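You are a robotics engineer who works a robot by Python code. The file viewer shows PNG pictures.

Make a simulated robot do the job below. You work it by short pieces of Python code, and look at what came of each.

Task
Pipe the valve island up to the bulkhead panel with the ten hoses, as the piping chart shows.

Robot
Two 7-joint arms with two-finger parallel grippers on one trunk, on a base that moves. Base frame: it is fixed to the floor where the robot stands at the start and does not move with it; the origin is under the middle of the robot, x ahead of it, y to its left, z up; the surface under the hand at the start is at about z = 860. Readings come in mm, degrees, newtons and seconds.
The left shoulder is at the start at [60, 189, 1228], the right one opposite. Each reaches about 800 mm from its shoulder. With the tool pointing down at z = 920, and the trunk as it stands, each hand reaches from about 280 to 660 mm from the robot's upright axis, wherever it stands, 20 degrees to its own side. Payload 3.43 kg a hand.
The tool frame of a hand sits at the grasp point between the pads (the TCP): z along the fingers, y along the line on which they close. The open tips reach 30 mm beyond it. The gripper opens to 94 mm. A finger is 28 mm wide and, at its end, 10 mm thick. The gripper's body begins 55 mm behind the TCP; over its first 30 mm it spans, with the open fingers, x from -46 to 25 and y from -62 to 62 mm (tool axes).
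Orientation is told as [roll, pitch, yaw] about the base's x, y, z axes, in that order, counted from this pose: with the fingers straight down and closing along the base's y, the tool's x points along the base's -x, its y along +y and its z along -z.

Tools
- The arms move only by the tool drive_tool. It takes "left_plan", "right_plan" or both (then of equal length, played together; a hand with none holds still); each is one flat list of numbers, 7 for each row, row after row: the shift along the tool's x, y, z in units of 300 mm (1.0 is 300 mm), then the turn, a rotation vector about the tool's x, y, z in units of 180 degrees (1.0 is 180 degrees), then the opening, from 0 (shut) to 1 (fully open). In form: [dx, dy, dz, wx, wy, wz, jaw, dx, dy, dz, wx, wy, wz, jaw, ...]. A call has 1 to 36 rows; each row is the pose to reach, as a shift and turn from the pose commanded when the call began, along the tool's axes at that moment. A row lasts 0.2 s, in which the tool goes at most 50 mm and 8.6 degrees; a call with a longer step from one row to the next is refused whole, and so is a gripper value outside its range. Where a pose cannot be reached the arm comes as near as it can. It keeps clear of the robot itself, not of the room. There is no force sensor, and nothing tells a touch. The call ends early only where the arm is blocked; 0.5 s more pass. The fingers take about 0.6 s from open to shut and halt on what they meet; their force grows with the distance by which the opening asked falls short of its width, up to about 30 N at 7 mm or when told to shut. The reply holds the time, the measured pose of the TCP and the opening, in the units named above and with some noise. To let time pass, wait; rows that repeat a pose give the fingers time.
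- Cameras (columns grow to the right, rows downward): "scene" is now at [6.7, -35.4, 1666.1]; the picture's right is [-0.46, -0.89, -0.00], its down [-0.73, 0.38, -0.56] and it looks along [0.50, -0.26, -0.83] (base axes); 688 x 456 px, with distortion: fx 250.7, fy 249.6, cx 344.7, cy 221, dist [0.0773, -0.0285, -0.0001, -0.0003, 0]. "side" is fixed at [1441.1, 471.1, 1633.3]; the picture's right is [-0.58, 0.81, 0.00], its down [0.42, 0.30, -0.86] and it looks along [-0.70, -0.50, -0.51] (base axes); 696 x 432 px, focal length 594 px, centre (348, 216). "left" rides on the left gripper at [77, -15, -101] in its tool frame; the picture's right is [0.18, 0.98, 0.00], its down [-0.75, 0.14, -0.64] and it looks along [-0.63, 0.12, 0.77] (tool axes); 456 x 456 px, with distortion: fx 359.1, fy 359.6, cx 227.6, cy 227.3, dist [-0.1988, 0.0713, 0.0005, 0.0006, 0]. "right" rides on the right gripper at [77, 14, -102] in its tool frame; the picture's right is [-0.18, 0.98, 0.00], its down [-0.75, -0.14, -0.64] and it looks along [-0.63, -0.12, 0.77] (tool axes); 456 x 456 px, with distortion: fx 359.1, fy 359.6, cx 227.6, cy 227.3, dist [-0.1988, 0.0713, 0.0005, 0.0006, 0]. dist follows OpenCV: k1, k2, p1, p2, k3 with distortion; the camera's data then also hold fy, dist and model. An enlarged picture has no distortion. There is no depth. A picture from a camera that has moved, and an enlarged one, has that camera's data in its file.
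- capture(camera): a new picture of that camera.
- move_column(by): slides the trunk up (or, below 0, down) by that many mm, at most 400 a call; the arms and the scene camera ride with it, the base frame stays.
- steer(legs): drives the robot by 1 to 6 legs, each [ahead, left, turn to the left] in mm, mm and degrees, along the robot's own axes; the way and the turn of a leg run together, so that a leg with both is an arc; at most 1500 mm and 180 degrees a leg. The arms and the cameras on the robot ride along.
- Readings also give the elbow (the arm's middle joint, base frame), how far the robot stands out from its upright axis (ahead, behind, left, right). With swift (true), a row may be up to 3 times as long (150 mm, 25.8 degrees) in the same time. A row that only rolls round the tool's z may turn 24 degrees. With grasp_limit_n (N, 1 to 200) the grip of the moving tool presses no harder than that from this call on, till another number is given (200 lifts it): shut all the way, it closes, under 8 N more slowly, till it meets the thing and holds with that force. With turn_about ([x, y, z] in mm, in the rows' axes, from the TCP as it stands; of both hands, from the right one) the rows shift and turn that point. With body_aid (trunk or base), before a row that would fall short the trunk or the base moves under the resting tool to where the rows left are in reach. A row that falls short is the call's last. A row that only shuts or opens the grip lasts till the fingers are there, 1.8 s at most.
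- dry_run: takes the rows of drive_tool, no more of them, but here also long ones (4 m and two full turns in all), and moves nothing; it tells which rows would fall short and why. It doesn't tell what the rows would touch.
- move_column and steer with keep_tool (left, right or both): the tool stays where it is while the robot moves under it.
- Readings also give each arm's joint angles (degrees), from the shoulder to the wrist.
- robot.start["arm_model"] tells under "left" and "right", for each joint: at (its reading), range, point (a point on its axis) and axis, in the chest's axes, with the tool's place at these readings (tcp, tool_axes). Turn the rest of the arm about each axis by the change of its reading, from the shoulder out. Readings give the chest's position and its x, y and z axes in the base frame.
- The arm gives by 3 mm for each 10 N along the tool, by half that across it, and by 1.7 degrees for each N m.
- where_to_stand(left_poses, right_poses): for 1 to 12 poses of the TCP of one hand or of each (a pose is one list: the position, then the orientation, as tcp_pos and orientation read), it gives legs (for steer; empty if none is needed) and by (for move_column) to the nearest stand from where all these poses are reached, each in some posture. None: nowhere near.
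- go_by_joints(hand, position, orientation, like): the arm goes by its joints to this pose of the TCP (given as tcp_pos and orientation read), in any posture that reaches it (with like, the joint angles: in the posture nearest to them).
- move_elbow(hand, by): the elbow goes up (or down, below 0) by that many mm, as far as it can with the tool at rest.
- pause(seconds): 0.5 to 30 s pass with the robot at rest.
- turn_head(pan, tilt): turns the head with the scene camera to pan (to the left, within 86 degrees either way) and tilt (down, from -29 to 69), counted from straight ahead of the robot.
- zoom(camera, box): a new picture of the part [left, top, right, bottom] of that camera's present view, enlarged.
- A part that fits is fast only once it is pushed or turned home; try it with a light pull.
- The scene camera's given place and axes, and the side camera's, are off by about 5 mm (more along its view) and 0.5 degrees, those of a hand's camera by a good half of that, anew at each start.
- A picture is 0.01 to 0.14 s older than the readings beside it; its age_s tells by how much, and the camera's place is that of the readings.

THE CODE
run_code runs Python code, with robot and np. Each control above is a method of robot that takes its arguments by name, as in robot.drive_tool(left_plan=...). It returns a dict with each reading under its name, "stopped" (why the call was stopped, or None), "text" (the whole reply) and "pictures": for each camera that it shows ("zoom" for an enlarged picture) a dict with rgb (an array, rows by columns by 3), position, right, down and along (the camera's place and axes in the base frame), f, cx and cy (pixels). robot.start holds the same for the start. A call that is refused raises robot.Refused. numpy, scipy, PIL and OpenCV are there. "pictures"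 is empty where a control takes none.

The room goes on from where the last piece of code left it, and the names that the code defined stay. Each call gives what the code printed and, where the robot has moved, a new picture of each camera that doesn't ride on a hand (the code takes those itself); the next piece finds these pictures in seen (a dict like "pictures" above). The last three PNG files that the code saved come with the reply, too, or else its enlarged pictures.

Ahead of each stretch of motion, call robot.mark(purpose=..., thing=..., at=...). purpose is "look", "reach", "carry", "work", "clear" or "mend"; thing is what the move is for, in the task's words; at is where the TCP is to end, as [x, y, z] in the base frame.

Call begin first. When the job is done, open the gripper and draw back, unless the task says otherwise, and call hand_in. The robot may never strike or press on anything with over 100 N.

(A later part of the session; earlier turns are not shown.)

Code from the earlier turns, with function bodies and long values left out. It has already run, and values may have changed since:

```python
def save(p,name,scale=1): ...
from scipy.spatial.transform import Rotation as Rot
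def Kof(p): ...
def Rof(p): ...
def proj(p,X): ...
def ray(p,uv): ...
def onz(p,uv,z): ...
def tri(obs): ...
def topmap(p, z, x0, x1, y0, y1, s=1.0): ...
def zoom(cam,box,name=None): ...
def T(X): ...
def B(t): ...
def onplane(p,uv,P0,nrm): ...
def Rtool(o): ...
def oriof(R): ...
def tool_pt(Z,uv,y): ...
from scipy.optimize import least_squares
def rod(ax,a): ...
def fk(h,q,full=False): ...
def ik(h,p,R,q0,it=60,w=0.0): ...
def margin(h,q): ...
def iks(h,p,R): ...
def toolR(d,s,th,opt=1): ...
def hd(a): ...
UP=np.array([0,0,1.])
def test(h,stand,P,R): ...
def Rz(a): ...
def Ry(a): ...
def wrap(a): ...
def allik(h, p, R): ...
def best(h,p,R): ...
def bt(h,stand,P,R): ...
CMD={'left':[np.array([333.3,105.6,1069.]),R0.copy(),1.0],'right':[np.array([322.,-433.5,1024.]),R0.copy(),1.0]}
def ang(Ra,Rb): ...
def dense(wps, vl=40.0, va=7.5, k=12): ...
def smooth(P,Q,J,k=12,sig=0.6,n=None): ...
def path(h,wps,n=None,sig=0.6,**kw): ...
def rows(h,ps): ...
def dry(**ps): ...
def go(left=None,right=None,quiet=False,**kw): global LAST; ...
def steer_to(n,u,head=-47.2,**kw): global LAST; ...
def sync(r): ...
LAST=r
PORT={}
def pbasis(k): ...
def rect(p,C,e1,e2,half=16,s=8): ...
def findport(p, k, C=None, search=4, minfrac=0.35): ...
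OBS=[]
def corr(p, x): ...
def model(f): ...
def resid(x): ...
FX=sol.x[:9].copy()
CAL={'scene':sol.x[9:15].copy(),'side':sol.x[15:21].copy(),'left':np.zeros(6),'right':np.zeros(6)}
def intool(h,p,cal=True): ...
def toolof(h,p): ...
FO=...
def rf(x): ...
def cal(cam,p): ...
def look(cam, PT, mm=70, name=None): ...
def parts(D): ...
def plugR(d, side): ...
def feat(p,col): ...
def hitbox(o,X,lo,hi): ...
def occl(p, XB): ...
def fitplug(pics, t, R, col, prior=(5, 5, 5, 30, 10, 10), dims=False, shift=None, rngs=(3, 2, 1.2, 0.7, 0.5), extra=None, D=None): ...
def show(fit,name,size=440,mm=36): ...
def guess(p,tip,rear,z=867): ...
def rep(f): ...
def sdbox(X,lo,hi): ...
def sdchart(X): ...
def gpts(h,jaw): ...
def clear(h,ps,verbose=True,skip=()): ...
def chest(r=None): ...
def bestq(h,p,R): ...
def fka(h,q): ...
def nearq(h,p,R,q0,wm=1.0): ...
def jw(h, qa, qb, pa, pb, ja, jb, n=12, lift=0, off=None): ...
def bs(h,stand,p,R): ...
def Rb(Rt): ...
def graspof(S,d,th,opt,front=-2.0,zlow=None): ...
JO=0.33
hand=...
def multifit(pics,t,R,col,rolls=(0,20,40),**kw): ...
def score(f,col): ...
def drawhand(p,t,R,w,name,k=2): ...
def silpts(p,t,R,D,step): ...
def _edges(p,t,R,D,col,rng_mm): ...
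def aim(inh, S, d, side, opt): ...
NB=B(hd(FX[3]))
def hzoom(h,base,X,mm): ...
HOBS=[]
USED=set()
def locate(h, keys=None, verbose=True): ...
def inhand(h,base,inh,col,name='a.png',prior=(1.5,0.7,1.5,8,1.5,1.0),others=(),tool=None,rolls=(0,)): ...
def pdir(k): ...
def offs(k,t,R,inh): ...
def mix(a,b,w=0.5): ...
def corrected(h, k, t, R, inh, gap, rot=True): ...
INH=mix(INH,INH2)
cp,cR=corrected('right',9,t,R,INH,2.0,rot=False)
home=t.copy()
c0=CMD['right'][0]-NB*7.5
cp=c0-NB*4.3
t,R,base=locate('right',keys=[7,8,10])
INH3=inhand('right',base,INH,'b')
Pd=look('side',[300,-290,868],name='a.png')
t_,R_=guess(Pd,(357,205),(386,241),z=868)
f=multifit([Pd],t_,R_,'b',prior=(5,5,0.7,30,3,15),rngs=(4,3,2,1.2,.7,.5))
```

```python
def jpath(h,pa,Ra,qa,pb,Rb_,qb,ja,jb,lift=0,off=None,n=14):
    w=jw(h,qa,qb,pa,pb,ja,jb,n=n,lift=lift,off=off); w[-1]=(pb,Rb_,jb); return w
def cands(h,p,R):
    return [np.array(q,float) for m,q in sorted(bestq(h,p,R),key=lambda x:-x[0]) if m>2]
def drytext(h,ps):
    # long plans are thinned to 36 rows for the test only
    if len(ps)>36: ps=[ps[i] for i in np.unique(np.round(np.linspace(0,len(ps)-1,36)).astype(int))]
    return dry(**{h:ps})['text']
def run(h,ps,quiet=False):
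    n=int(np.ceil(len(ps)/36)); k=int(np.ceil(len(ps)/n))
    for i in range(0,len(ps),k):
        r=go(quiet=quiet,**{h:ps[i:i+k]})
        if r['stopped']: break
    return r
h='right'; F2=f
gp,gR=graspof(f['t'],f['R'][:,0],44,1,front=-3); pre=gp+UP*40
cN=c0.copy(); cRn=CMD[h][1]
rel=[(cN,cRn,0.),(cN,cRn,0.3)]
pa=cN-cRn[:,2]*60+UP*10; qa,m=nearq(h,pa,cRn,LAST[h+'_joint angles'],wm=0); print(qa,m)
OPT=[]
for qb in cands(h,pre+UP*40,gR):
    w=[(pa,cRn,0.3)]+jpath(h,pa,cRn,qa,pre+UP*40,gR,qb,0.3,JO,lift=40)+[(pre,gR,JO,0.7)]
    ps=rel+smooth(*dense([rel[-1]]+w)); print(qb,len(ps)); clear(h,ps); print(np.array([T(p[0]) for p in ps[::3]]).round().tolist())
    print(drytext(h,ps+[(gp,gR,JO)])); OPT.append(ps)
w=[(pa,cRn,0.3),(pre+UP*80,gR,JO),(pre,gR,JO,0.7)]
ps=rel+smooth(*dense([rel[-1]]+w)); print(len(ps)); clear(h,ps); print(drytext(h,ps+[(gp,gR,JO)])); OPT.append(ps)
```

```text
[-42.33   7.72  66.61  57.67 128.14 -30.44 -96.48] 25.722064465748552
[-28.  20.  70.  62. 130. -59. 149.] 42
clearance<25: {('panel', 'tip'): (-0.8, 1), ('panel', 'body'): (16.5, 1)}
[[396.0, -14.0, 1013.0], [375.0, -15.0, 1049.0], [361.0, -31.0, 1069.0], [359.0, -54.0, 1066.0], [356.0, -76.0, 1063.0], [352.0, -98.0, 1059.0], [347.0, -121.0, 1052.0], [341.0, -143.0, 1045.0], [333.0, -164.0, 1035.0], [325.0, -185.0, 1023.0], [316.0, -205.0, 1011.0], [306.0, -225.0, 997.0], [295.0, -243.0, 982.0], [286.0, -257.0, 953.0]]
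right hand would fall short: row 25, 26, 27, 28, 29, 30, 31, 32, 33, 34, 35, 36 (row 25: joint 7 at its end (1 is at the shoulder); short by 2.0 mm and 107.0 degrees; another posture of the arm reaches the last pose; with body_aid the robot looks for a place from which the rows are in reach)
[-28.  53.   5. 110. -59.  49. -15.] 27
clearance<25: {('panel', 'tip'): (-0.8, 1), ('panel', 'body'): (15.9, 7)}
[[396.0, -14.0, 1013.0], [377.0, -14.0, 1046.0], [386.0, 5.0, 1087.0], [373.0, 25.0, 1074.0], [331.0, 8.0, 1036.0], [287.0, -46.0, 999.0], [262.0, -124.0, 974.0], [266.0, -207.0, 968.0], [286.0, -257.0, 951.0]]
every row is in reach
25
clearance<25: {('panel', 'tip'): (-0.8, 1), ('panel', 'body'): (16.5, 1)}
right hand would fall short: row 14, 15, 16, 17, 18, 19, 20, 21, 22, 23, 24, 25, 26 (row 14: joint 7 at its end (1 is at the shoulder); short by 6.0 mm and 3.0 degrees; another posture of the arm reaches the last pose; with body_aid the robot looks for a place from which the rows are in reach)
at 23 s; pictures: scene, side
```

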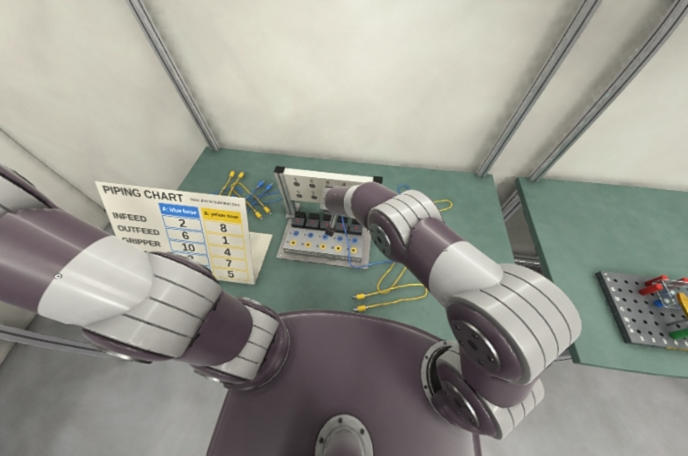

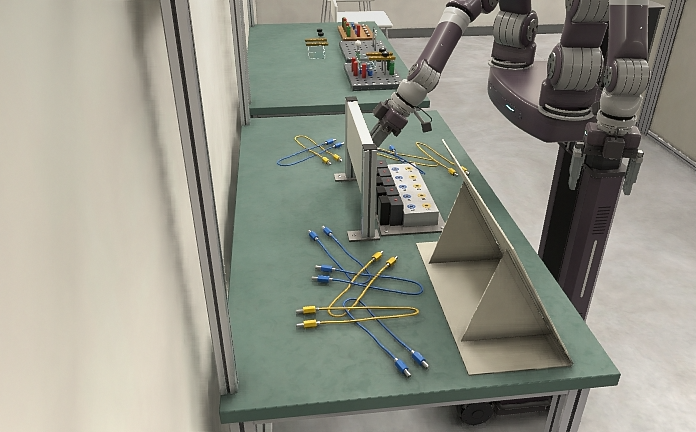

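```python
def jpath(h,pa,Ra,qa,pb,Rb_,qb,ja,jb,lift=0,off=None,n=14,straight=0.0):
    w=jw(h,qa,qb,pa,pb,ja,jb,n=n); out=[]
    for i,(p,R,j) in enumerate(w):
        t=(i+1)/n; out.append(((1-straight)*p+straight*(pa+(pb-pa)*t)+np.sin(np.pi*t)*(UP*lift+(0 if off is None else off)),R,j))
    out[-1]=(pb,Rb_,jb); return out
cN=c0-NB*1.5; rel=[(cN,cRn,0.),(cN,cRn,0.3)]
qb=cands(h,pre+UP*40,gR)[1]
for stt in (1,0.7,0.4):
    w=[(pa,cRn,0.3)]+jpath(h,pa,cRn,qa,pre+UP*40,gR,qb,0.3,JO,lift=35,straight=stt)+[(pre,gR,JO,0.7)]
    ps=rel+smooth(*dense([rel[-1]]+w)); print(stt,len(ps)); cl=clear(h,ps[3:]); d=drytext(h,ps+[(gp,gR,JO)]); print(d)
    if d.startswith('every'): break
print(np.array([T(p[0]) for p in ps[::3]]).round().tolist())
if d.startswith('every') and min([v[0] for v in cl.values()]+[99])>8:
    robot.mark(purpose='clear',thing='blue hose in port 9',at=pa.tolist()); go(right=ps[:2],quiet=True)
    robot.mark(purpose='reach',thing='blue hose, second end',at=gp.tolist()); run(h,ps[2:])
    H1=hand('right',look('right',T(f['t']),80)); 
    g=multifit([H1],f['t'],f['R'],'b',prior=(8,8,2,10,3,10),rngs=(8,5,3,2,1.2,.7,.5)); rep(g); show(g,'a.png',600,50)
    look('scene',PORT[9]-[40,0,0],name='b.png')
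```

```text
1 27
clearance<25: {('panel', 'tip'): (20.5, 0)}
every row is in reach
[[395.0, -14.0, 1013.0], [375.0, -15.0, 1048.0], [350.0, -50.0, 1073.0], [337.0, -93.0, 1069.0], [325.0, -131.0, 1058.0], [314.0, -166.0, 1042.0], [304.0, -199.0, 1019.0], [293.0, -233.0, 992.0], [286.0, -257.0, 951.0]]
right T [ 284.74 -257.68  932.7 ] err(T) [-1.29 -0.53  1.1 ] rot [ 0.01 -0.07  0.16] w 30.0 q [-28.0, 50.3, 23.2, 95.7, -60.1, 48.6, -13.6] t 28.7
shoulder T [ 288.97 -295.    865.58] head -82.2 pitch 1.2 roll -12.0 sd [0.2  0.15 0.75 1.7  1.15 0.16] sh [[0.0, 0.0]] [187] rms 0.63
at 29 s; pictures: scene, side, a.png, b.png
```

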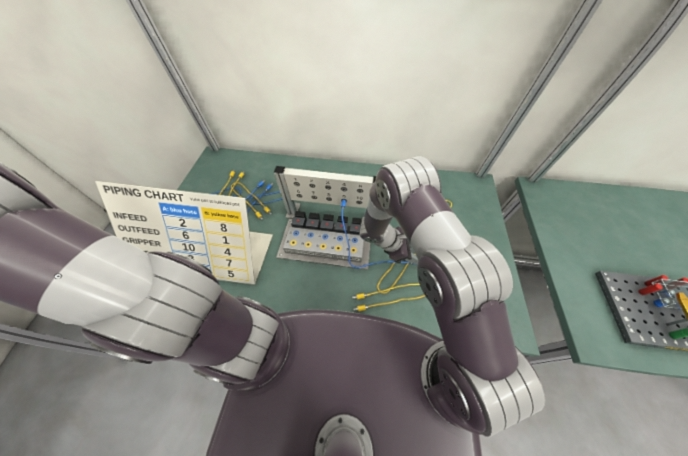

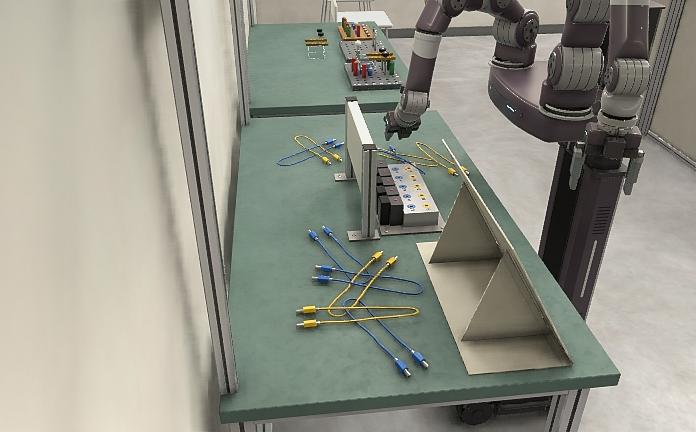

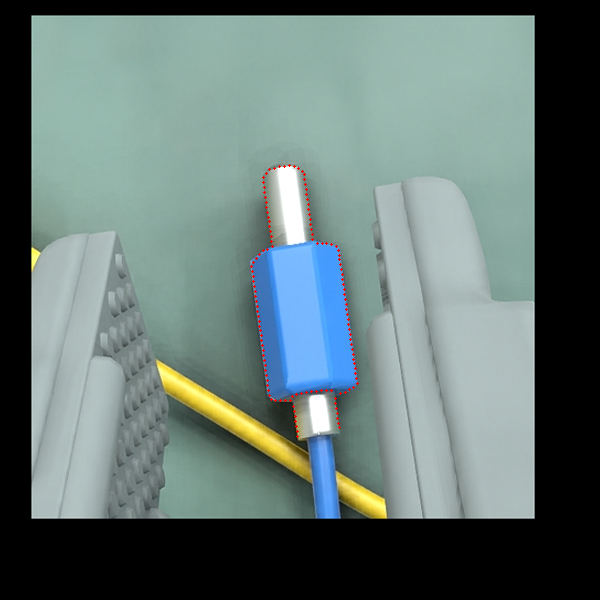

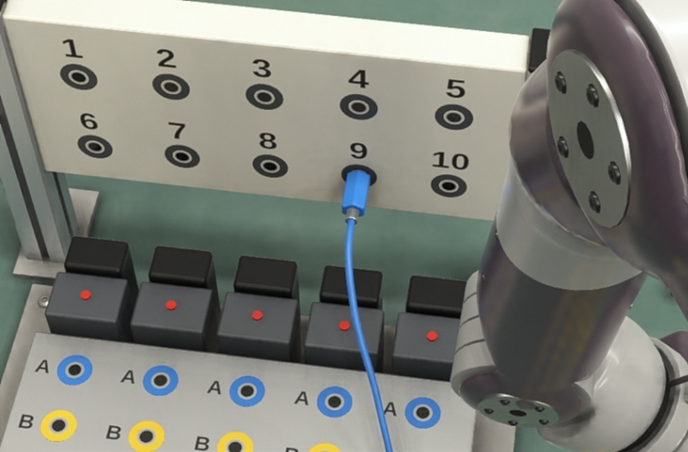

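```python
def tocmd(h,p,S,d):
    t,R=toolof(h,p['raw']); return CMD[h][0]+CMD[h][1]@(R.T@(S-t)), CMD[h][1]@(R.T@d)
def grab(h,H,g,th,opt,front=-3,jaw=0.27,slide=0,zlow=858.9,thing='hose end'):
    S,d=tocmd(h,H,g['t'],g['R'][:,0]); gp,gR=graspof(S,d,th,opt,front=front,zlow=zlow); dh=np.array([d[0],d[1],0]); dh/=np.linalg.norm(dh)
    w=[(gp+UP*17+dh*slide,gR,jaw),(gp+dh*slide,gR,jaw,0.55)]+([(gp,gR,jaw,0.5)] if slide else [])
    ps=path(h,w,vl=25,sig=0.4)+[(gp,gR,0.0)]
    tx=drytext(h,ps); print(len(ps),tx)
    if not tx.startswith('every'): return None
    robot.mark(purpose='reach',thing=thing,at=gp.tolist()); run(h,ps)
    S2=S.copy(); S2[2]=zlow+6.5
    return (gR.T@(S2-gp),gR.T@plugR(dh,g['R'][:,1]))
INH=grab('right',H1,g,44,1,jaw=0.24,slide=5,thing='blue hose, second end'); print(INH[0])
base=robot.capture(camera='right')['pictures']['right']; INH=inhand('right',base,INH,'b',rolls=(0,20,40))
def seated(k,col,name=None,cam='scene'):
    p=look(cam,PORT[k]); es=[]
    for k2 in PORT:
        if k2 in USED or isinstance(k2,str)!=isinstance(k,str): continue
        ff=findport(p,k2,minfrac=0.7)
        if ff: es.append((np.linalg.norm(PORT[k2]-PORT[k]),ff[1]))
    off=np.zeros(3)
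    if es:
        w=np.array([1/e[0]**2 for e in es]); o=(w@np.array([e[1] for e in es]))/w.sum(); e1,e2=pbasis(k); off=o[0]*e1+o[1]*e2
    a=pdir(k); S=B(PORT[k]+off)-a*1.0
    f=multifit([p],S,plugR(a,B([0,1,0])),col,prior=(3,.15,.15,30,.5,.5),rngs=(2,1.2,.7,.5))
    print(k,'gap %.2f'%(-(f['t']-B(PORT[k]+off))@a),'sd',f['sd'][0].round(2),len(es),f['n'])
    if name: show(f,name)
    return f
seated(9,'b','b.png')
```

```text
6 every row is in reach
right T [ 284.93 -262.48  893.2 ] err(T) [-0.33  0.42  3.2 ] rot [-0.08 -0.16 -0.02] w 13.9 q [-27.3, 56.6, 25.0, 90.6, -63.6, 47.0, -9.6] t 30.6
[ 7.1   0.   41.05]
in hand [ 5.66  0.09 41.7 ] theta 45.3 yaw 0.4 tip [15.5   0.2  51.66] sd [0.19 0.2  0.59 2.14 0.84 0.34] [92] rms 0.56 []
9 gap 1.15 sd 0.34 9 [103]
at 31 s; pictures: scene, side, a.png, b.png
```

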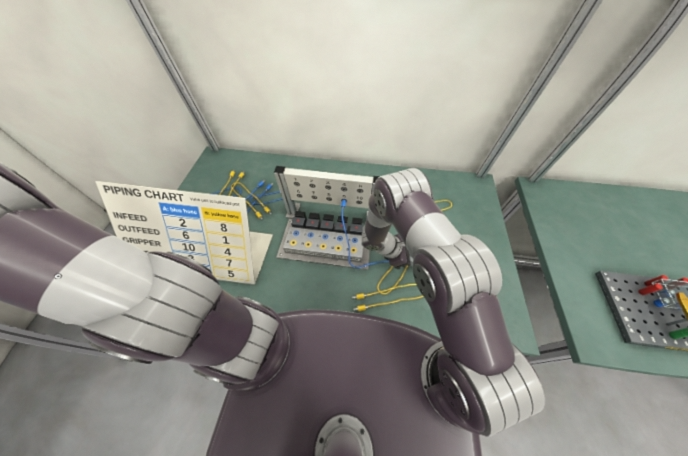

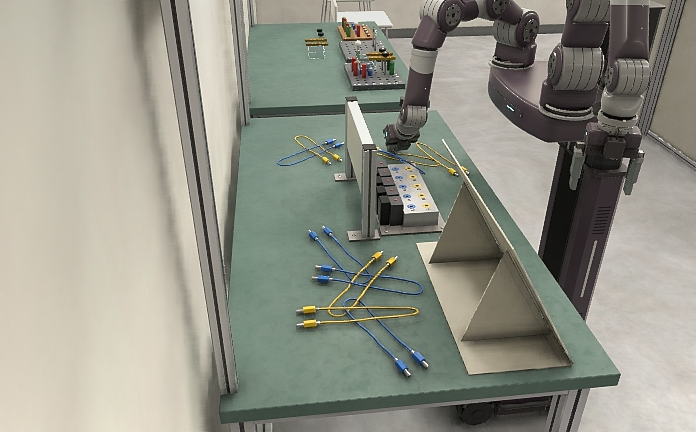

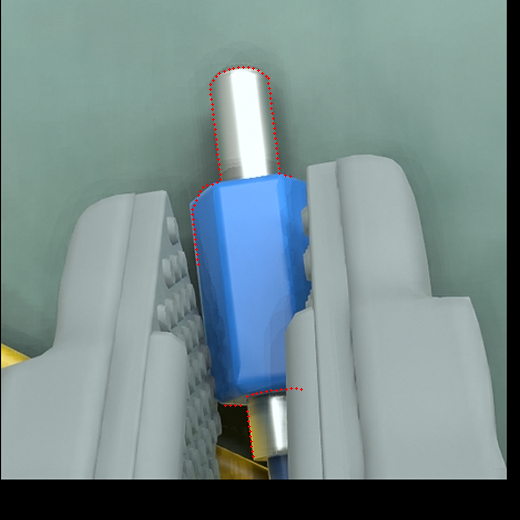

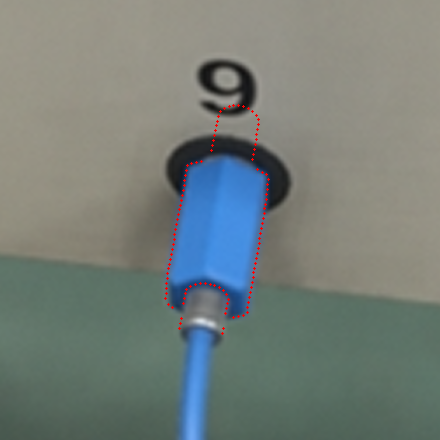

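```python
def carry(h,k,inh,lean=None,gap=26,up=50,lift=50,back=35,pick=0,vias=(),do=True,thing='',straight=1.0,off=None,qsel=None):
    a=pdir(k); side=(B(hd(180 if lean is None else lean)) if isinstance(k,str) else B([0,np.sin(np.radians(lean or 0)),np.cos(np.radians(lean or 0))]))
    tp,tR=aim(inh,B(PORT[k])-a*gap,a,side,0); p0,Rc,_=CMD[h]
    pa=p0+UP*up; qa,m=nearq(h,pa,Rc,LAST[h+'_joint angles'],wm=0.2); pb=tp-a*back
    cs=cands(h,pb,tR); print('from',np.round(qa),'to',bestq(h,tp,tR)); qb=cs[pick] if qsel is None else nearq(h,pb,tR,qsel)[0]
    w=[(pa,Rc,0.)]+jpath(h,pa,Rc,qa,pb,tR,qb,0.,0.,lift=lift,straight=straight,off=off)+[(tp,tR,0.,0.5)]
    ps=path(h,w,vl=34); cl=clear(h,ps[2:]); d=drytext(h,ps+[(tp+a*(gap+6),tR,0.)]); print(len(ps),d)
    print(np.array([T(p[0]+p[1]@inh[0]) for p in ps[::3]]).round().tolist())
    if do and d.startswith('every') and min([v[0] for v in cl.values()]+[99])>4:
        robot.mark(purpose='carry',thing=thing,at=tp.tolist()); run(h,ps); return True
    return ps
ok=carry('right','A4',INH,lean=-170,thing='blue hose end to CHUTE port A')
if ok is True:
    save(robot.capture(camera='right')['pictures']['right'],'a.png',1.5)
    Dv=look('side',PORT['A4']+[0,0,30],name='b.png'); look('scene',PORT['A4']+[-30,30,30],300,name='c.png')
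```

```text
from [-27.  46.  29.  93. -60.  49. -15.] to [(11, [-42, 6, 82, 75, -133, 31, 161]), (44, [-42, 29, 44, 103, 35, -41, -4])]
clearance<25: {}
23 every row is in reach
[[290.0, -296.0, 873.0], [288.0, -275.0, 928.0], [286.0, -229.0, 955.0], [290.0, -183.0, 974.0], [298.0, -141.0, 982.0], [309.0, -102.0, 979.0], [321.0, -70.0, 968.0], [323.0, -64.0, 934.0]]
right T [297.44 -67.05 966.4 ] err(T) [-0.56  1.46  0.47] rot [0.07 0.1  0.1 ] w 13.9 q [-42.5, -1.9, 93.2, 65.4, 55.1, -27.4, -28.0] t 35.6
at 36 s; pictures: scene, side, a.png, b.png, c.png
```

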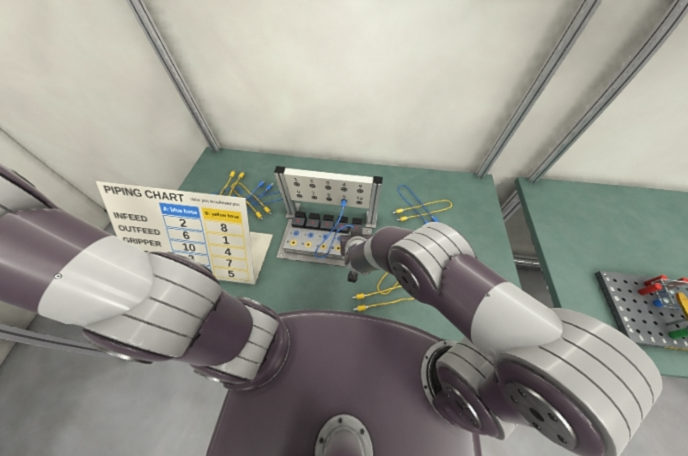

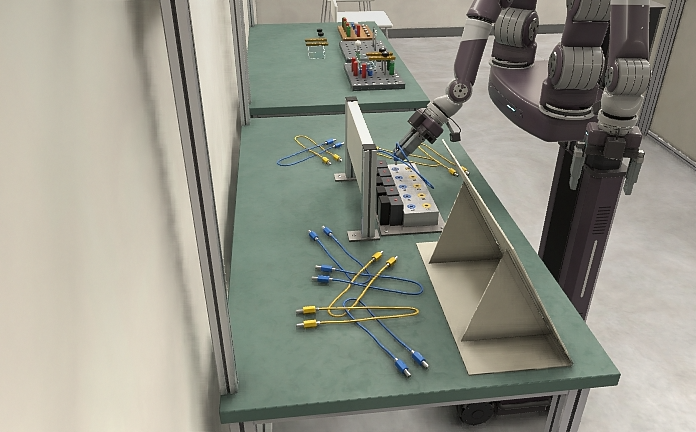

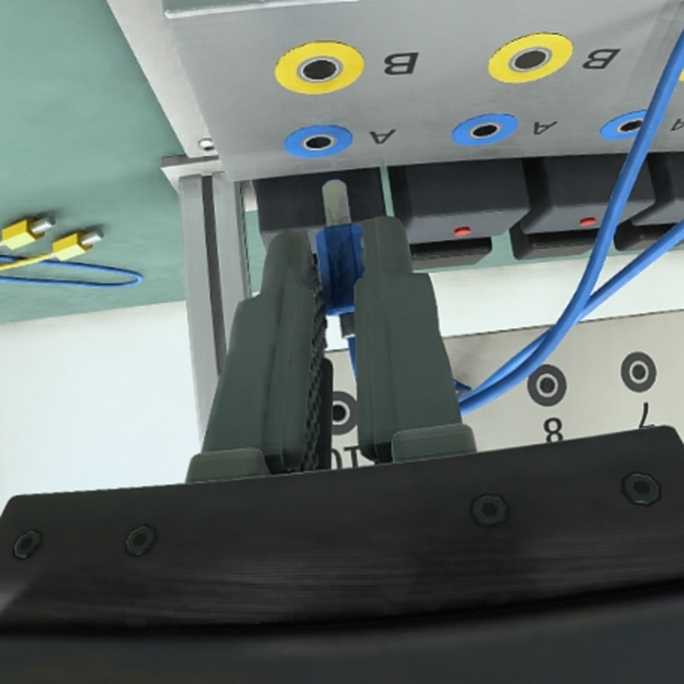

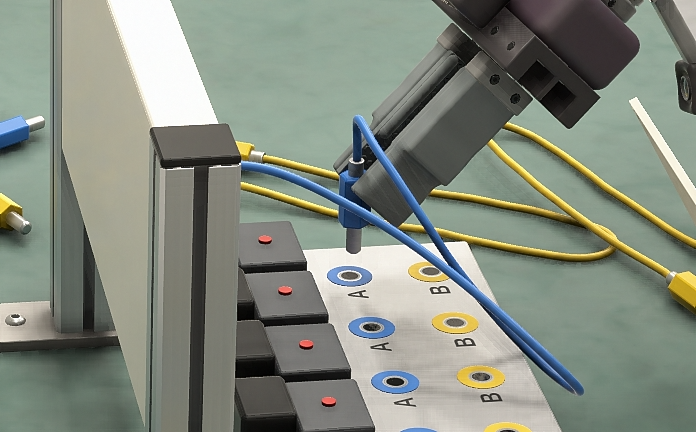

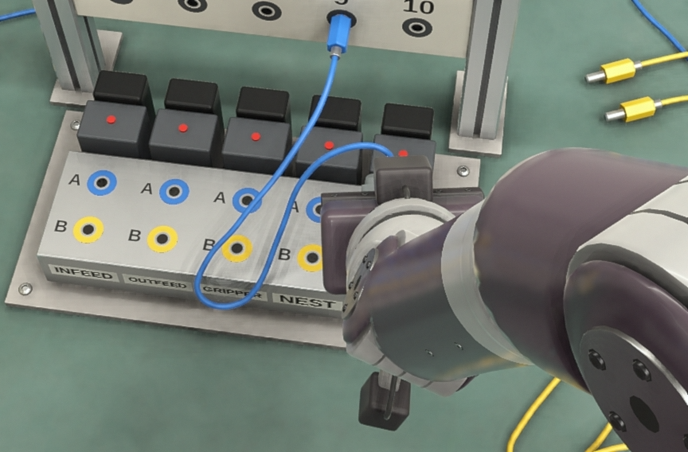

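```python
def register(p,near=None):
    e=[];w=[]
    for k in PORT:
        if k in USED: continue
        if not isinstance(k,str) and p.get('cam')=='side': continue
        f=findport(p,k,minfrac=0.7)
        if f:
            X=B(PORT[k]); sc=p['f']/((X-p['position'])@p['along']); e.append((f[0]-proj(p,X)[0])/sc); w.append(1 if near is None else 1/(30+np.linalg.norm(PORT[k]-near))**2)
    if not e: return None
    e=np.array(e); o=np.average(e,0,weights=w); q=dict(p); q['position']=p['position']-o[0]*p['right']-o[1]*p['down']
    print('registered',p.get('cam'),len(e),o,e.std(0)); return q
t,R,base=locate('right'); Dr=register(Dv,PORT['A4'])
I1=inhand('right',base,INH,'b',name=None); offs('A4',t,R,I1)
I2=inhand('right',base,INH,'b',others=[Dr],tool=(t,R)); offs('A4',t,R,I2)
```

```text
ports [(7, 1.0), ('A2', 0.8), (8, 1.0), ('A3', 1.0), ('B3', 1.0), ('A4', 1.0), ('B4', 1.0), (10, 0.6)] corr T [-1.11  0.72  1.46] [ 0.2  -1.14 -0.21] res [0.4, 0.0, -0.5, -2.3, -0.2, 0.5, -0.7, -3.0, 0.3, 1.5, 0.0, -2.6, 0.8, 1.9, -0.8, 1.1]
registered side 5 [0.05 0.01] [0.01 0.01]
in hand [ 6.51  0.07 40.25] theta 43.0 yaw -0.1 tip [16.76  0.05 49.79] sd [0.25 0.22 0.68 2.27 0.99 0.38] [95] rms 0.62 []
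tip - port (T) [-3.71  2.65 15.33] gap of shoulder 29.42 tilt [-1.13 -0.7   0.02]
in hand [ 5.86 -0.08 41.69] theta 43.7 yaw -0.1 tip [15.98 -0.11 51.37] sd [0.15 0.17 0.49 2.26 0.35 0.19] [92, 108] rms 0.68 [[1.4, -0.1]]
tip - port (T) [-2.03  2.79 14.79] gap of shoulder 28.89 tilt [-0.36 -0.58  0.  ]
at 36 s; pictures: a.png
```

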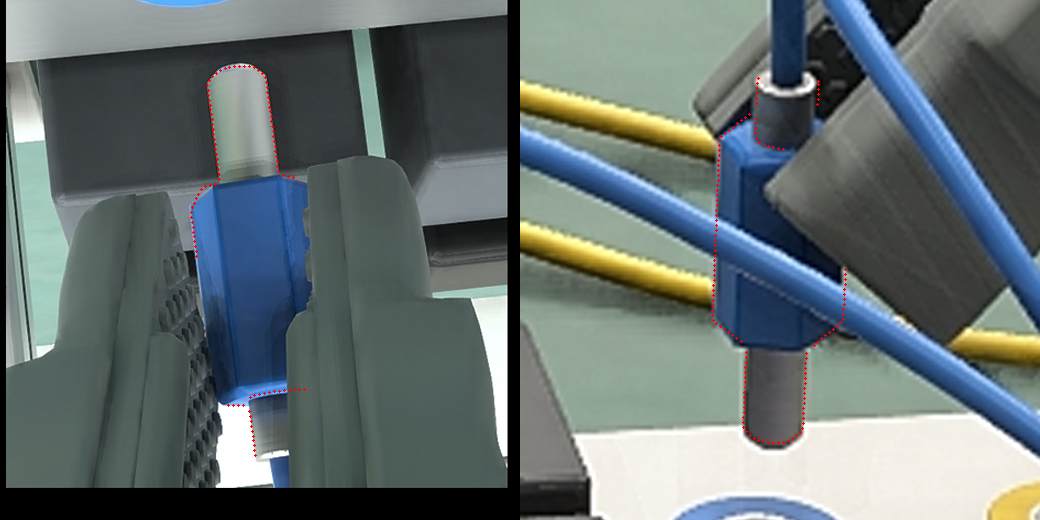

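```python
def bundle():
    nH=len(HOBS)
    def rs(x):
        fx=x[:9].copy(); P=model(fx); r=[]
        for nm,p,k,uv in OBS:
            c=x[9:15] if nm[0]=='s' else x[15:21]
            if nm=='s1': c=c+x[21:27]
            if nm=='s0': c=c+x[27:33]
            r+=list((proj(corr(p,c),B(P[k]))[0]-uv)/0.25)
        CH={'right':x[33:39],'left':x[39:45]}; fg=x[45:48]
        for h,p,uv,sx,sy in FO:
            r+=list((proj(corr(intool(h,p,False),CH[h]),[sx*fg[0],sy*fg[1],fg[2]])[0]-np.array(uv)/1.5)/2.5)
        for i,H in enumerate(HOBS):
            e=x[48+6*i:54+6*i]; t=H['t']+e[:3]; R=Rot.from_rotvec(np.radians(e[3:])).as_matrix()@H['R']
            for k,K,uv,fr in H['obs']:
                if fr<0.55: continue
                q=corr(intool(H['h'],K,False),CH[H['h']]); X=R.T@(B(P[k])-t); sc=K['f']/((X-q['position'])@q['along'])
                r+=list((proj(q,X)[0]-uv)/sc/(0.06/fr**2))
            r+=list(e/np.array([.6,.6,.6,.1,.1,.1]))
        sg=np.array([3,3,4,.3,.3,.3]); sh=np.array([3,3,3,.3,.3,.3]); sn=np.array([.7,.7,.7,.08,.08,.08])
        return np.r_[r,x[9:15]/sg,x[15:21]/sg,x[21:27]/sn,x[27:33]/sn,x[33:39]/sh,x[39:45]/sh,(fg-[13.6,47.4,30])/[.6,.4,.3],(fx[7]-60)/0.3,(fx[8]-52)/0.05]
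    x0=np.r_[FX,CAL['scene'],CAL['side'],np.zeros(12),CAL['right'],CAL['left'],13.6,47.4,30,np.zeros(6*nH)]
    s=least_squares(rs,x0,loss='soft_l1'); x=s.x; sd=np.sqrt(np.diag(np.linalg.inv(s.jac.T@s.jac)))
    print('FX',x[:9],'\nsd',sd[:9]); print('scene',x[9:15],'side',x[15:21]); print('right',x[33:39],sd[33:39],'\nleft',x[39:45],'fg',x[45:48],'rms',np.std(s.fun),'max',np.abs(s.fun).max())
    print(x[48:].reshape(-1,6)[-4:]); return x
def adopt(x):
    global FX,NB
    FX=x[:9].copy(); PORT.update(model(FX)); NB=B(hd(FX[3])); CAL['scene']=x[9:15].copy(); CAL['side']=x[15:21].copy(); CAL['right']=x[33:39].copy(); CAL['left']=x[39:45].copy()
print(FX,CAL); xb=bundle()
```

```text
[-1.15  0.21 -1.    0.04 -0.4  -0.16  1.42 60.   52.  ] {'scene': array([ 0.29,  0.41,  0.97, -0.04, -0.01,  0.09]), 'side': array([ 0.23, -0.42, -1.14, -0.08,  0.06, -0.1 ]), 'left': array([ 2.89,  1.94, -4.2 , -0.08,  0.15, -0.06]), 'right': array([-0.51, -4.16,  3.07,  0.2 , -0.07, -0.29])}
FX [-1.52 -1.26 -2.21  0.02  0.78  0.06  0.06 59.99 51.97] 
sd [1.05 0.37 0.55 0.11 0.17 0.08 0.21 0.15 0.03]
scene [ 1.42 -0.14  1.55 -0.15 -0.    0.12] side [-0.08 -0.62 -0.05 -0.1   0.08 -0.09]
right [-0.18 -5.54  2.49 -0.39 -0.2  -0.16] [0.39 0.44 1.11 0.13 0.13 0.05] 
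left [ 3.09  2.13 -4.67 -0.05  0.09 -0.07] fg [13.67 47.46 29.98] rms 0.40219167485998003 max 2.7195976738262972
[[-0.01 -0.09 -0.17  0.01 -0.01 -0.01]
 [ 0.08  0.12 -0.43  0.01 -0.    0.  ]
 [ 0.17 -0.29 -0.04  0.   -0.01 -0.  ]
 [-0.68 -0.26  0.3  -0.03 -0.03 -0.04]]
at 36 s; pictures: none, as the robot has not moved
```

```python
adopt(xb); HOBS.pop()
t,R,base=locate('right'); Dv=look('side',PORT['A4']+[0,0,10]); Dr=register(Dv,PORT['A4'])
I1=inhand('right',base,INH,'b',name=None); offs('A4',t,R,I1)
I2=inhand('right',base,INH,'b',others=[Dr],tool=(t,R)); offs('A4',t,R,I2)
```

```text
ports [(7, 1.0), ('A2', 0.8), (8, 1.0), ('A3', 1.0), ('B3', 1.0), ('A4', 1.0), ('B4', 1.0), (10, 0.6)] corr T [-0.29 -0.68  0.32] [-0.01 -0.03 -0.04] res [0.0, 0.1, 0.1, -0.1, -0.1, -0.1, -0.2, -0.1, 0.0, 0.1, -0.1, -0.1, 0.2, 0.1, 0.1, 0.2]
registered side 7 [0.04 0.01] [0.01 0.01]
in hand [ 6.38  0.1  40.29] theta 43.1 yaw 0.0 tip [16.61  0.11 49.85] sd [0.23 0.22 0.66 2.26 0.96 0.37] [95] rms 0.60 []
tip - port (T) [-3.29  2.71 15.  ] gap of shoulder 29.09 tilt [-2.18 -0.79  0.05]
in hand [ 5.97  0.01 41.21] theta 44.7 yaw -0.1 tip [15.92 -0.02 51.06] sd [0.15 0.17 0.51 2.25 0.36 0.19] [92, 104] rms 0.69 [[1.3, -0.1]]
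tip - port (T) [-1.94  2.82 14.63] gap of shoulder 28.73 tilt [-0.53 -0.62  0.01]
at 36 s; pictures: a.png
```

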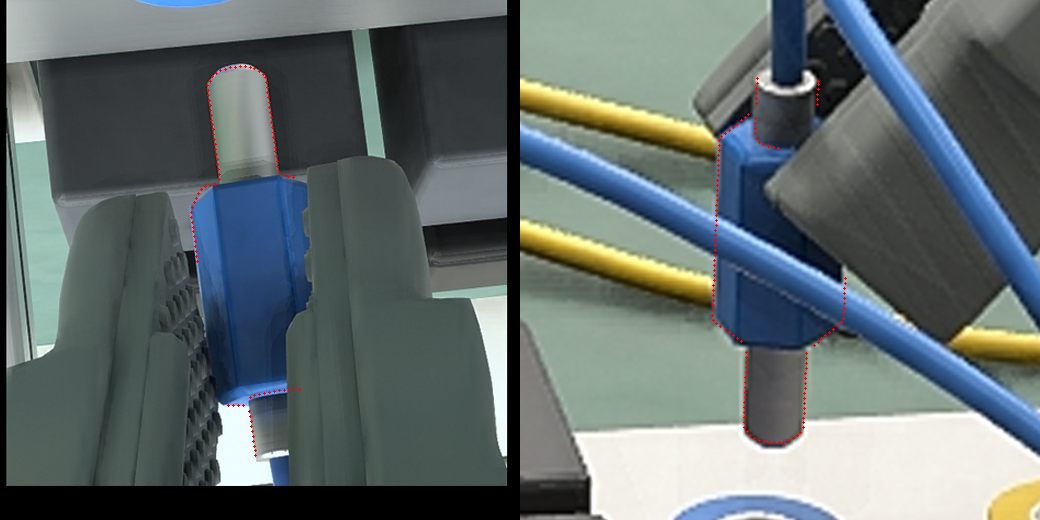

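```python
def totool(o,tool,w):
    t,R=tool; o=dict(o); o['position']=R.T@(o['position']-t)
    for a in ('right','down','along'): o[a]=R.T@o[a]
    o['hand']=(np.zeros(3),np.eye(3),w); return o
def handpic(h,base,inh):
    t0,Rt=toolof(h,base); p=hzoom(h,base,t0+Rt@(inh[0]-6*inh[1][:,0]),56); q=intool(h,p); q['hand']=(np.zeros(3),np.eye(3),LAST[h+'_width']); return q
q=handpic('right',base,I2); o=totool(Dr,(t,R),13.9)
tt=I2[0]+R.T@B([1.3,0,-0.4])
f=fitplug([q,o],tt,I2[1],'b',dims=True,shift=[0,0.1],rngs=(1.2,.7,.5,.5)); print(f['D'],f['t'],np.degrees(np.arcsin(f['R'][2,0])),f['sh'],f['rms']); show(f,'a.png',680,28)
offs('A4',t,R,(f['t'],f['R']))
```

```text
[ 7.23 24.36  3.51 14.58  3.28  7.2 ] [ 5.17 -0.2  42.38] 44.55103119749605 [[-0.    0.  ]
 [ 0.02  0.05]] 0.44165652446065984
tip - port (T) [-0.59  2.96 14.36] gap of shoulder 28.46 tilt [-0.75 -0.27  0.01]
at 36 s; pictures: a.png
```

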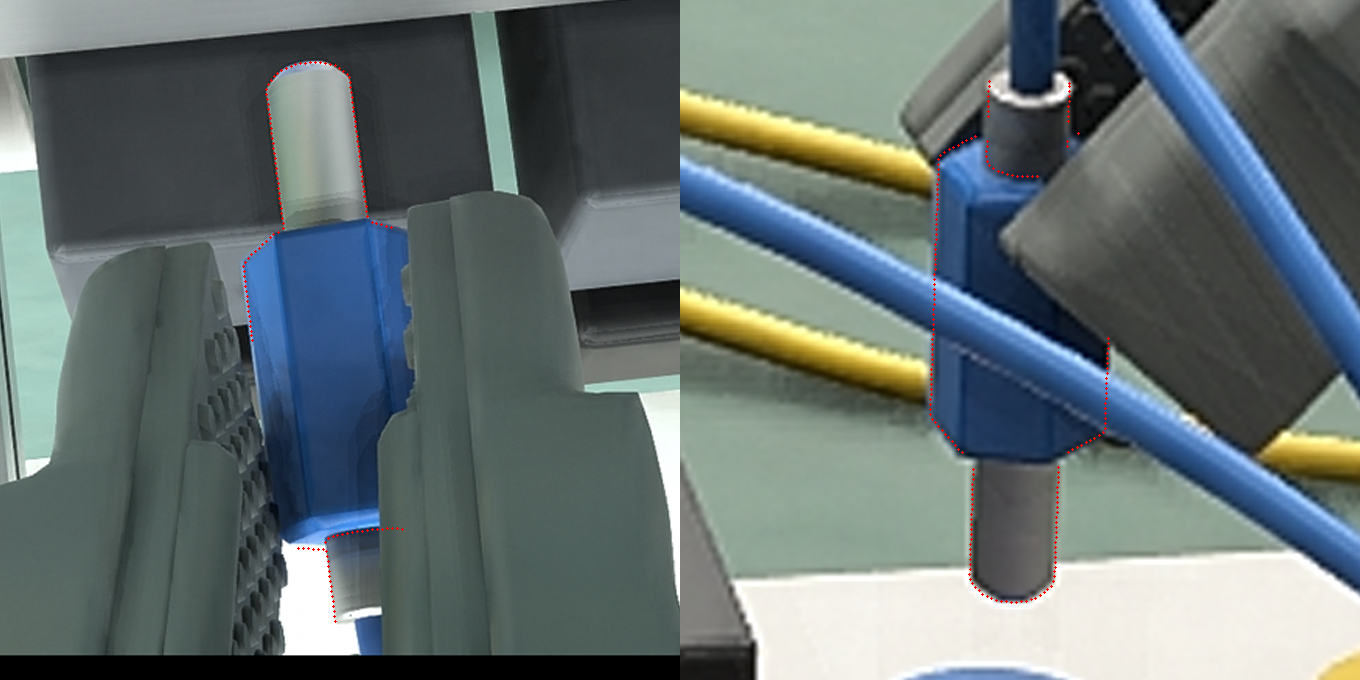

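```python
DIM=np.array([7.3,24.2,3.5,14.6,3.3,7.2]); INH=(f['t'],f['R'])
def inhand(h,base,inh,col,name='a.png',prior=(2,0.7,2,8,1.5,1.0),others=(),tool=None,rolls=(0,),sh=0.15):
    pics=[handpic(h,base,inh)]+[totool(o,tool,LAST[h+'_width']) for o in others]
    A=plugR(inh[1][:,0],[0,1,0]); pr=np.array(prior,float)
    def extra(t,R):
        e=A.T@(t-inh[0]); e[1]=t[1]
        return np.r_[e/pr[:3],np.degrees(A[:,2]@R[:,0])/pr[4],np.degrees(R[1,0])/pr[5]]
    t0,R1=inh
    if others:
        f=multifit(pics,t0,R1,col,rolls=rolls,prior=(20,20,20,pr[3],30,30),shift=[0]+[2]*len(others),rngs=(3,2,1.2,.7),extra=extra); t0,R1=f['t'],f['R']; rolls=(0,)
    f=multifit(pics,t0,R1,col,rolls=rolls,prior=(20,20,20,pr[3],30,30),shift=[0]+[sh]*len(others),rngs=(3,2,1.2,.7,.5,.5),extra=extra)
    d=f['R'][:,0]; print('in hand',f['t'],'theta %.1f yaw %.1f'%(np.degrees(np.arcsin(d[2])),np.degrees(d[1])),'tip',f['t']+14*d,'sd',f['sd'],f['n'],'rms %.2f'%f['rms'],np.round(f['sh'][1:],1).tolist())
    if name: show(f,name,520,30)
    return (f['t'],f['R'])
cp,cR=corrected('right','A4',t,R,INH,17.0)
robot.mark(purpose='carry',thing='blue hose end to CHUTE port A',at=cp.tolist())
go(right=path('right',[(cp,cR,0.)],vl=8))
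def measure(h,k,inh,col,side=True,name='a.png',**kw):
    t,R,base=locate(h); oth=[]
    if side:
        Dr=register(look('side',PORT[k]+[0,0,10]),PORT[k])
        if Dr: oth=[Dr]
    I=inhand(h,base,inh,col,others=oth,tool=(t,R),name=name,**kw); offs(k,t,R,I); return t,R,I
t,R,I=measure('right','A4',INH,'b')
base=robot.capture(camera='right')['pictures']['right']; offs('A4',t,R,inhand('right',base,INH,'b',name=None))
```

```text
right T [297.21 -70.1  955.3 ] err(T) [-0.76  1.6   1.19] rot [-0.16 -0.16  0.16] w 13.9 q [-42.1, 3.8, 90.0, 67.0, 48.1, -30.7, -20.7] t 36.9
ports [(7, 1.0), ('A2', 0.9), (8, 1.0), ('A3', 1.0), ('B3', 1.0), ('A4', 0.9), ('B4', 1.0), (10, 0.6)] corr T [-0.21  0.35 -0.68] [ 0.03 -0.03 -0.03] res [-0.2, 0.2, 0.0, -0.1, 0.1, -0.1, -0.1, -0.2, 0.1, 0.1, -0.1, -0.1, -0.0, 0.1, 0.4, 0.0]
registered side 7 [0.03 0.03] [0.01 0.01]
in hand [ 5.13 -0.18 42.24] theta 44.5 yaw 0.2 tip [15.11 -0.12 52.06] sd [0.08 0.04 0.16 3.5  0.34 0.16] [93, 117] rms 0.51 [[0.0, 0.1]]
tip - port (T) [ 1.24 -0.53  2.07] gap of shoulder 16.17 tilt [ 0.14 -0.27  0.  ]
in hand [ 5.12 -0.19 42.42] theta 43.8 yaw 0.3 tip [15.23 -0.11 52.11] sd [0.22 0.09 0.68 3.52 1.02 0.23] [95] rms 0.44 []
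tip - port (T) [ 1.19 -0.53  1.95] gap of shoulder 16.05 tilt [-0.63 -0.33  0.  ]
at 37 s; pictures: scene, side, a.png
```

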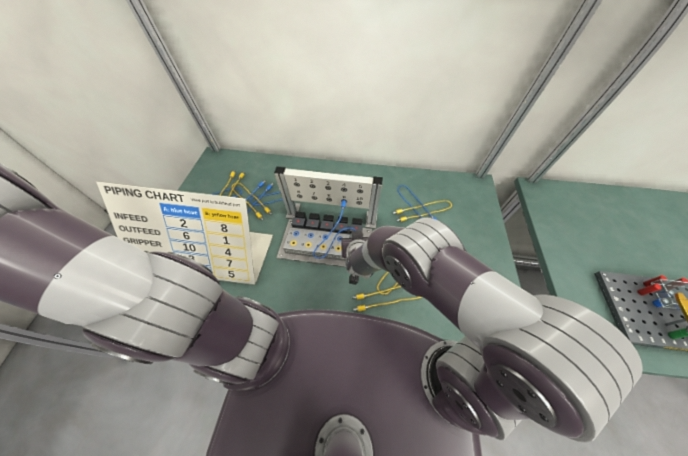

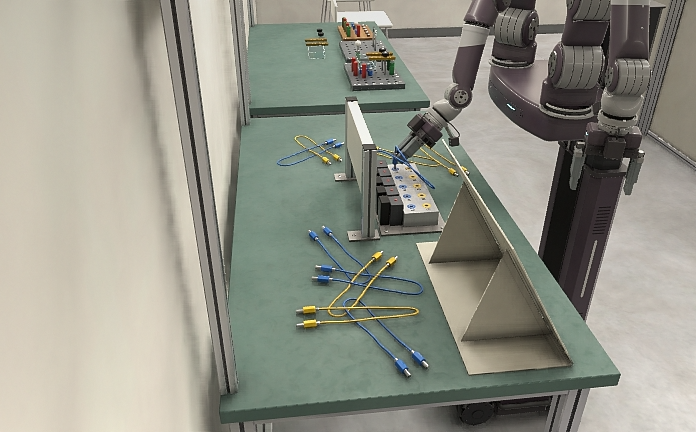

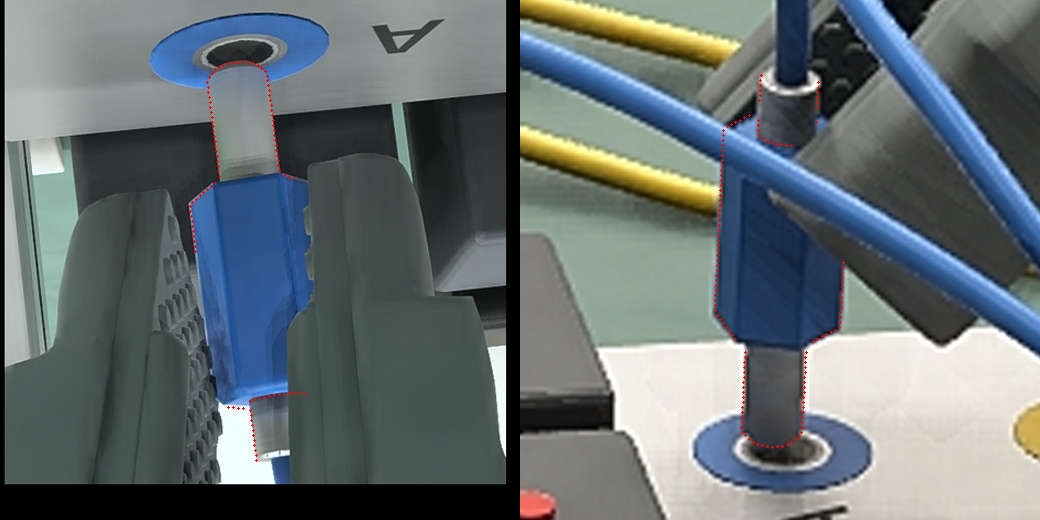

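```python
def meas(h): return np.array(LAST[h+'_tcp_pos'])
def push(h,k,t,R,inh,thing,over=5.6,rot=False):
    a=pdir(k); g0=-(t+R@inh[0]-B(PORT[k]))@a; e0=meas(h)-CMD[h][0]
    c1,cR=corrected(h,k,t,R,inh,min(g0,16.0),rot=rot); cg=lambda g: corrected0+a*(16-g)
    corrected0=c1-a*(16-min(g0,16.0))
    robot.mark(purpose='work',thing=thing,at=cg(1).tolist())
    go(quiet=True,**{h:[(c1,cR,0.),(cg(15),cR,0.),(cg(13),cR,0.),(cg(10.5),cR,0.),(cg(8),cR,0.)]})
    lag=-(meas(h)-CMD[h][0]-e0)@a; print('halfway lag %.1f'%lag)
    if lag>4.3 or LAST['stopped']: print('NOT ENTERED'); return None
    go(quiet=True,**{h:[(cg(g),cR,0.) for g in (4.5,1,-2,1.1-over)]})
    lag=-(meas(h)-CMD[h][0]-e0)@a; print('home lag %.1f'%lag,'w',LAST[h+'_width'])
    return dict(c0=cg(1.1),cR=cR,a=a,e0=e0,k=k)
PU=push('right','A4',t,R,I,'push blue hose into CHUTE port A')
t,R,I2=measure('right','A4',I,'b')
```

```text
halfway lag 1.7
home lag 3.8 w 13.9
ports [(7, 0.7), ('A2', 0.9), (8, 0.4), ('A3', 1.0), ('B3', 1.0), ('B4', 1.0), (10, 0.4)] corr T [ 0.23  0.62 -0.14] [ 0.01 -0.06 -0.03] res [-0.0, 0.2, -0.1, -0.1, 0.0, 0.1, -0.1, -0.2, 0.1, 0.1, 0.0, 0.1, 0.2, 0.0]
registered side 6 [0.06 0.01] [0.01 0.02]
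in hand [ 5.04 -0.05 42.32] theta 45.0 yaw 0.6 tip [14.94  0.1  52.22] sd [0.08 0.08 0.19 3.79 0.43 0.24] [61, 97] rms 0.63 [[0.0, 0.0]]
tip - port (T) [  0.24   0.29 -14.28] gap of shoulder -0.18 tilt [1.25 0.25 0.01]
at 39 s; pictures: scene, side, a.png
```

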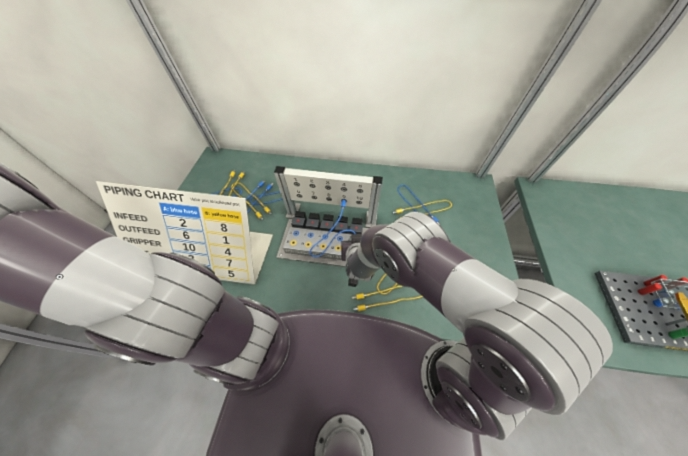

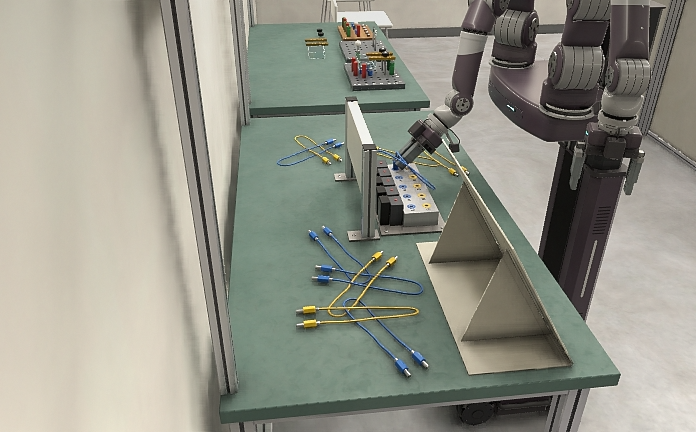

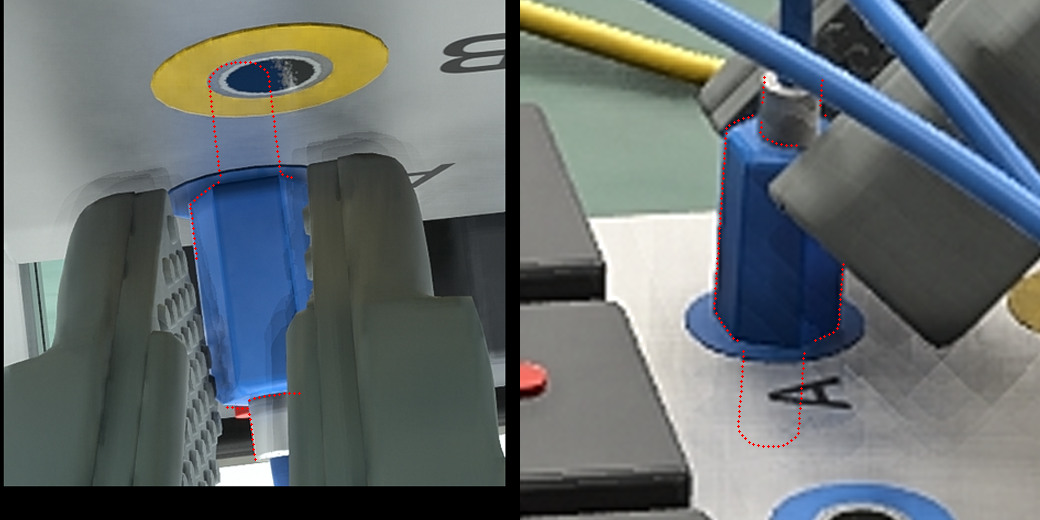

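```python
USED.add('A4'); a=PU['a']; cR=PU['cR']
go(right=[(CMD['right'][0]+a*2,cR,0.)])
t1,R1,base=locate('right'); offs('A4',t1,R1,I2)
c0=PU['c0']+a*1.3; cp=c0-a*4.5
robot.mark(purpose='work',thing='light pull on blue hose in CHUTE port A',at=cp.tolist())
go(right=[(c0,cR,0.),(c0-a*2.5,cR,0.),(cp,cR,0.)])
t,R,I3=measure('right','A4',I2,'b'); print(T(t-t1))
seated(9,'b','b.png')
```

```text
right T [295.53 -70.59 938.3 ] err(T) [-1.2   0.58  6.86] rot [-0.07 -0.96 -0.01] w 13.9 q [-42.7, 11.9, 83.8, 70.1, 43.2, -35.2, -14.1] t 39.8
ports [(7, 0.7), ('A2', 0.9), (8, 0.4), ('A3', 1.0), ('B3', 1.0), ('B4', 1.0), (10, 0.4)] corr T [-0.28  0.59 -0.38] [-0.01 -0.02 -0.02] res [-0.0, 0.2, 0.0, -0.2, 0.0, 0.0, -0.2, -0.1, 0.1, 0.1, 0.1, 0.1, 0.2, -0.0]
tip - port (T) [  0.22   0.29 -14.3 ] gap of shoulder -0.20 tilt [1.38 0.3  0.02]
right T [297.   -70.32 938.8 ] err(T) [ 0.27  0.84 -3.44] rot [-0.48  0.39  0.05] w 13.9 q [-42.4, 11.1, 83.0, 71.3, 43.7, -33.5, -15.1] t 40.6
ports [(7, 0.5), ('A2', 0.9), ('A3', 1.0), ('B3', 1.0), ('B4', 1.0), (10, 0.3)] corr T [-0.15 -0.24 -0.47] [ 0.03  0.   -0.01] res [-0.0, 0.1, -0.0, -0.0, -0.0, -0.1, 0.0, 0.1, -0.0, -0.0, 0.2, -0.1]
registered side 6 [0.05 0.01] [0.01 0.02]
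in hand [ 4.95 -0.04 42.42] theta 45.3 yaw 0.6 tip [14.79  0.1  52.37] sd [0.08 0.08 0.19 3.58 0.43 0.25] [54, 107] rms 0.65 [[0.0, 0.0]]
tip - port (T) [  0.17   0.26 -14.15] gap of shoulder -0.05 tilt [ 0.31 -0.    0.  ]
[0.88 0.13 0.81]
9 gap 1.11 sd 0.34 9 [99]
at 41 s; pictures: scene, side, a.png, b.png
```

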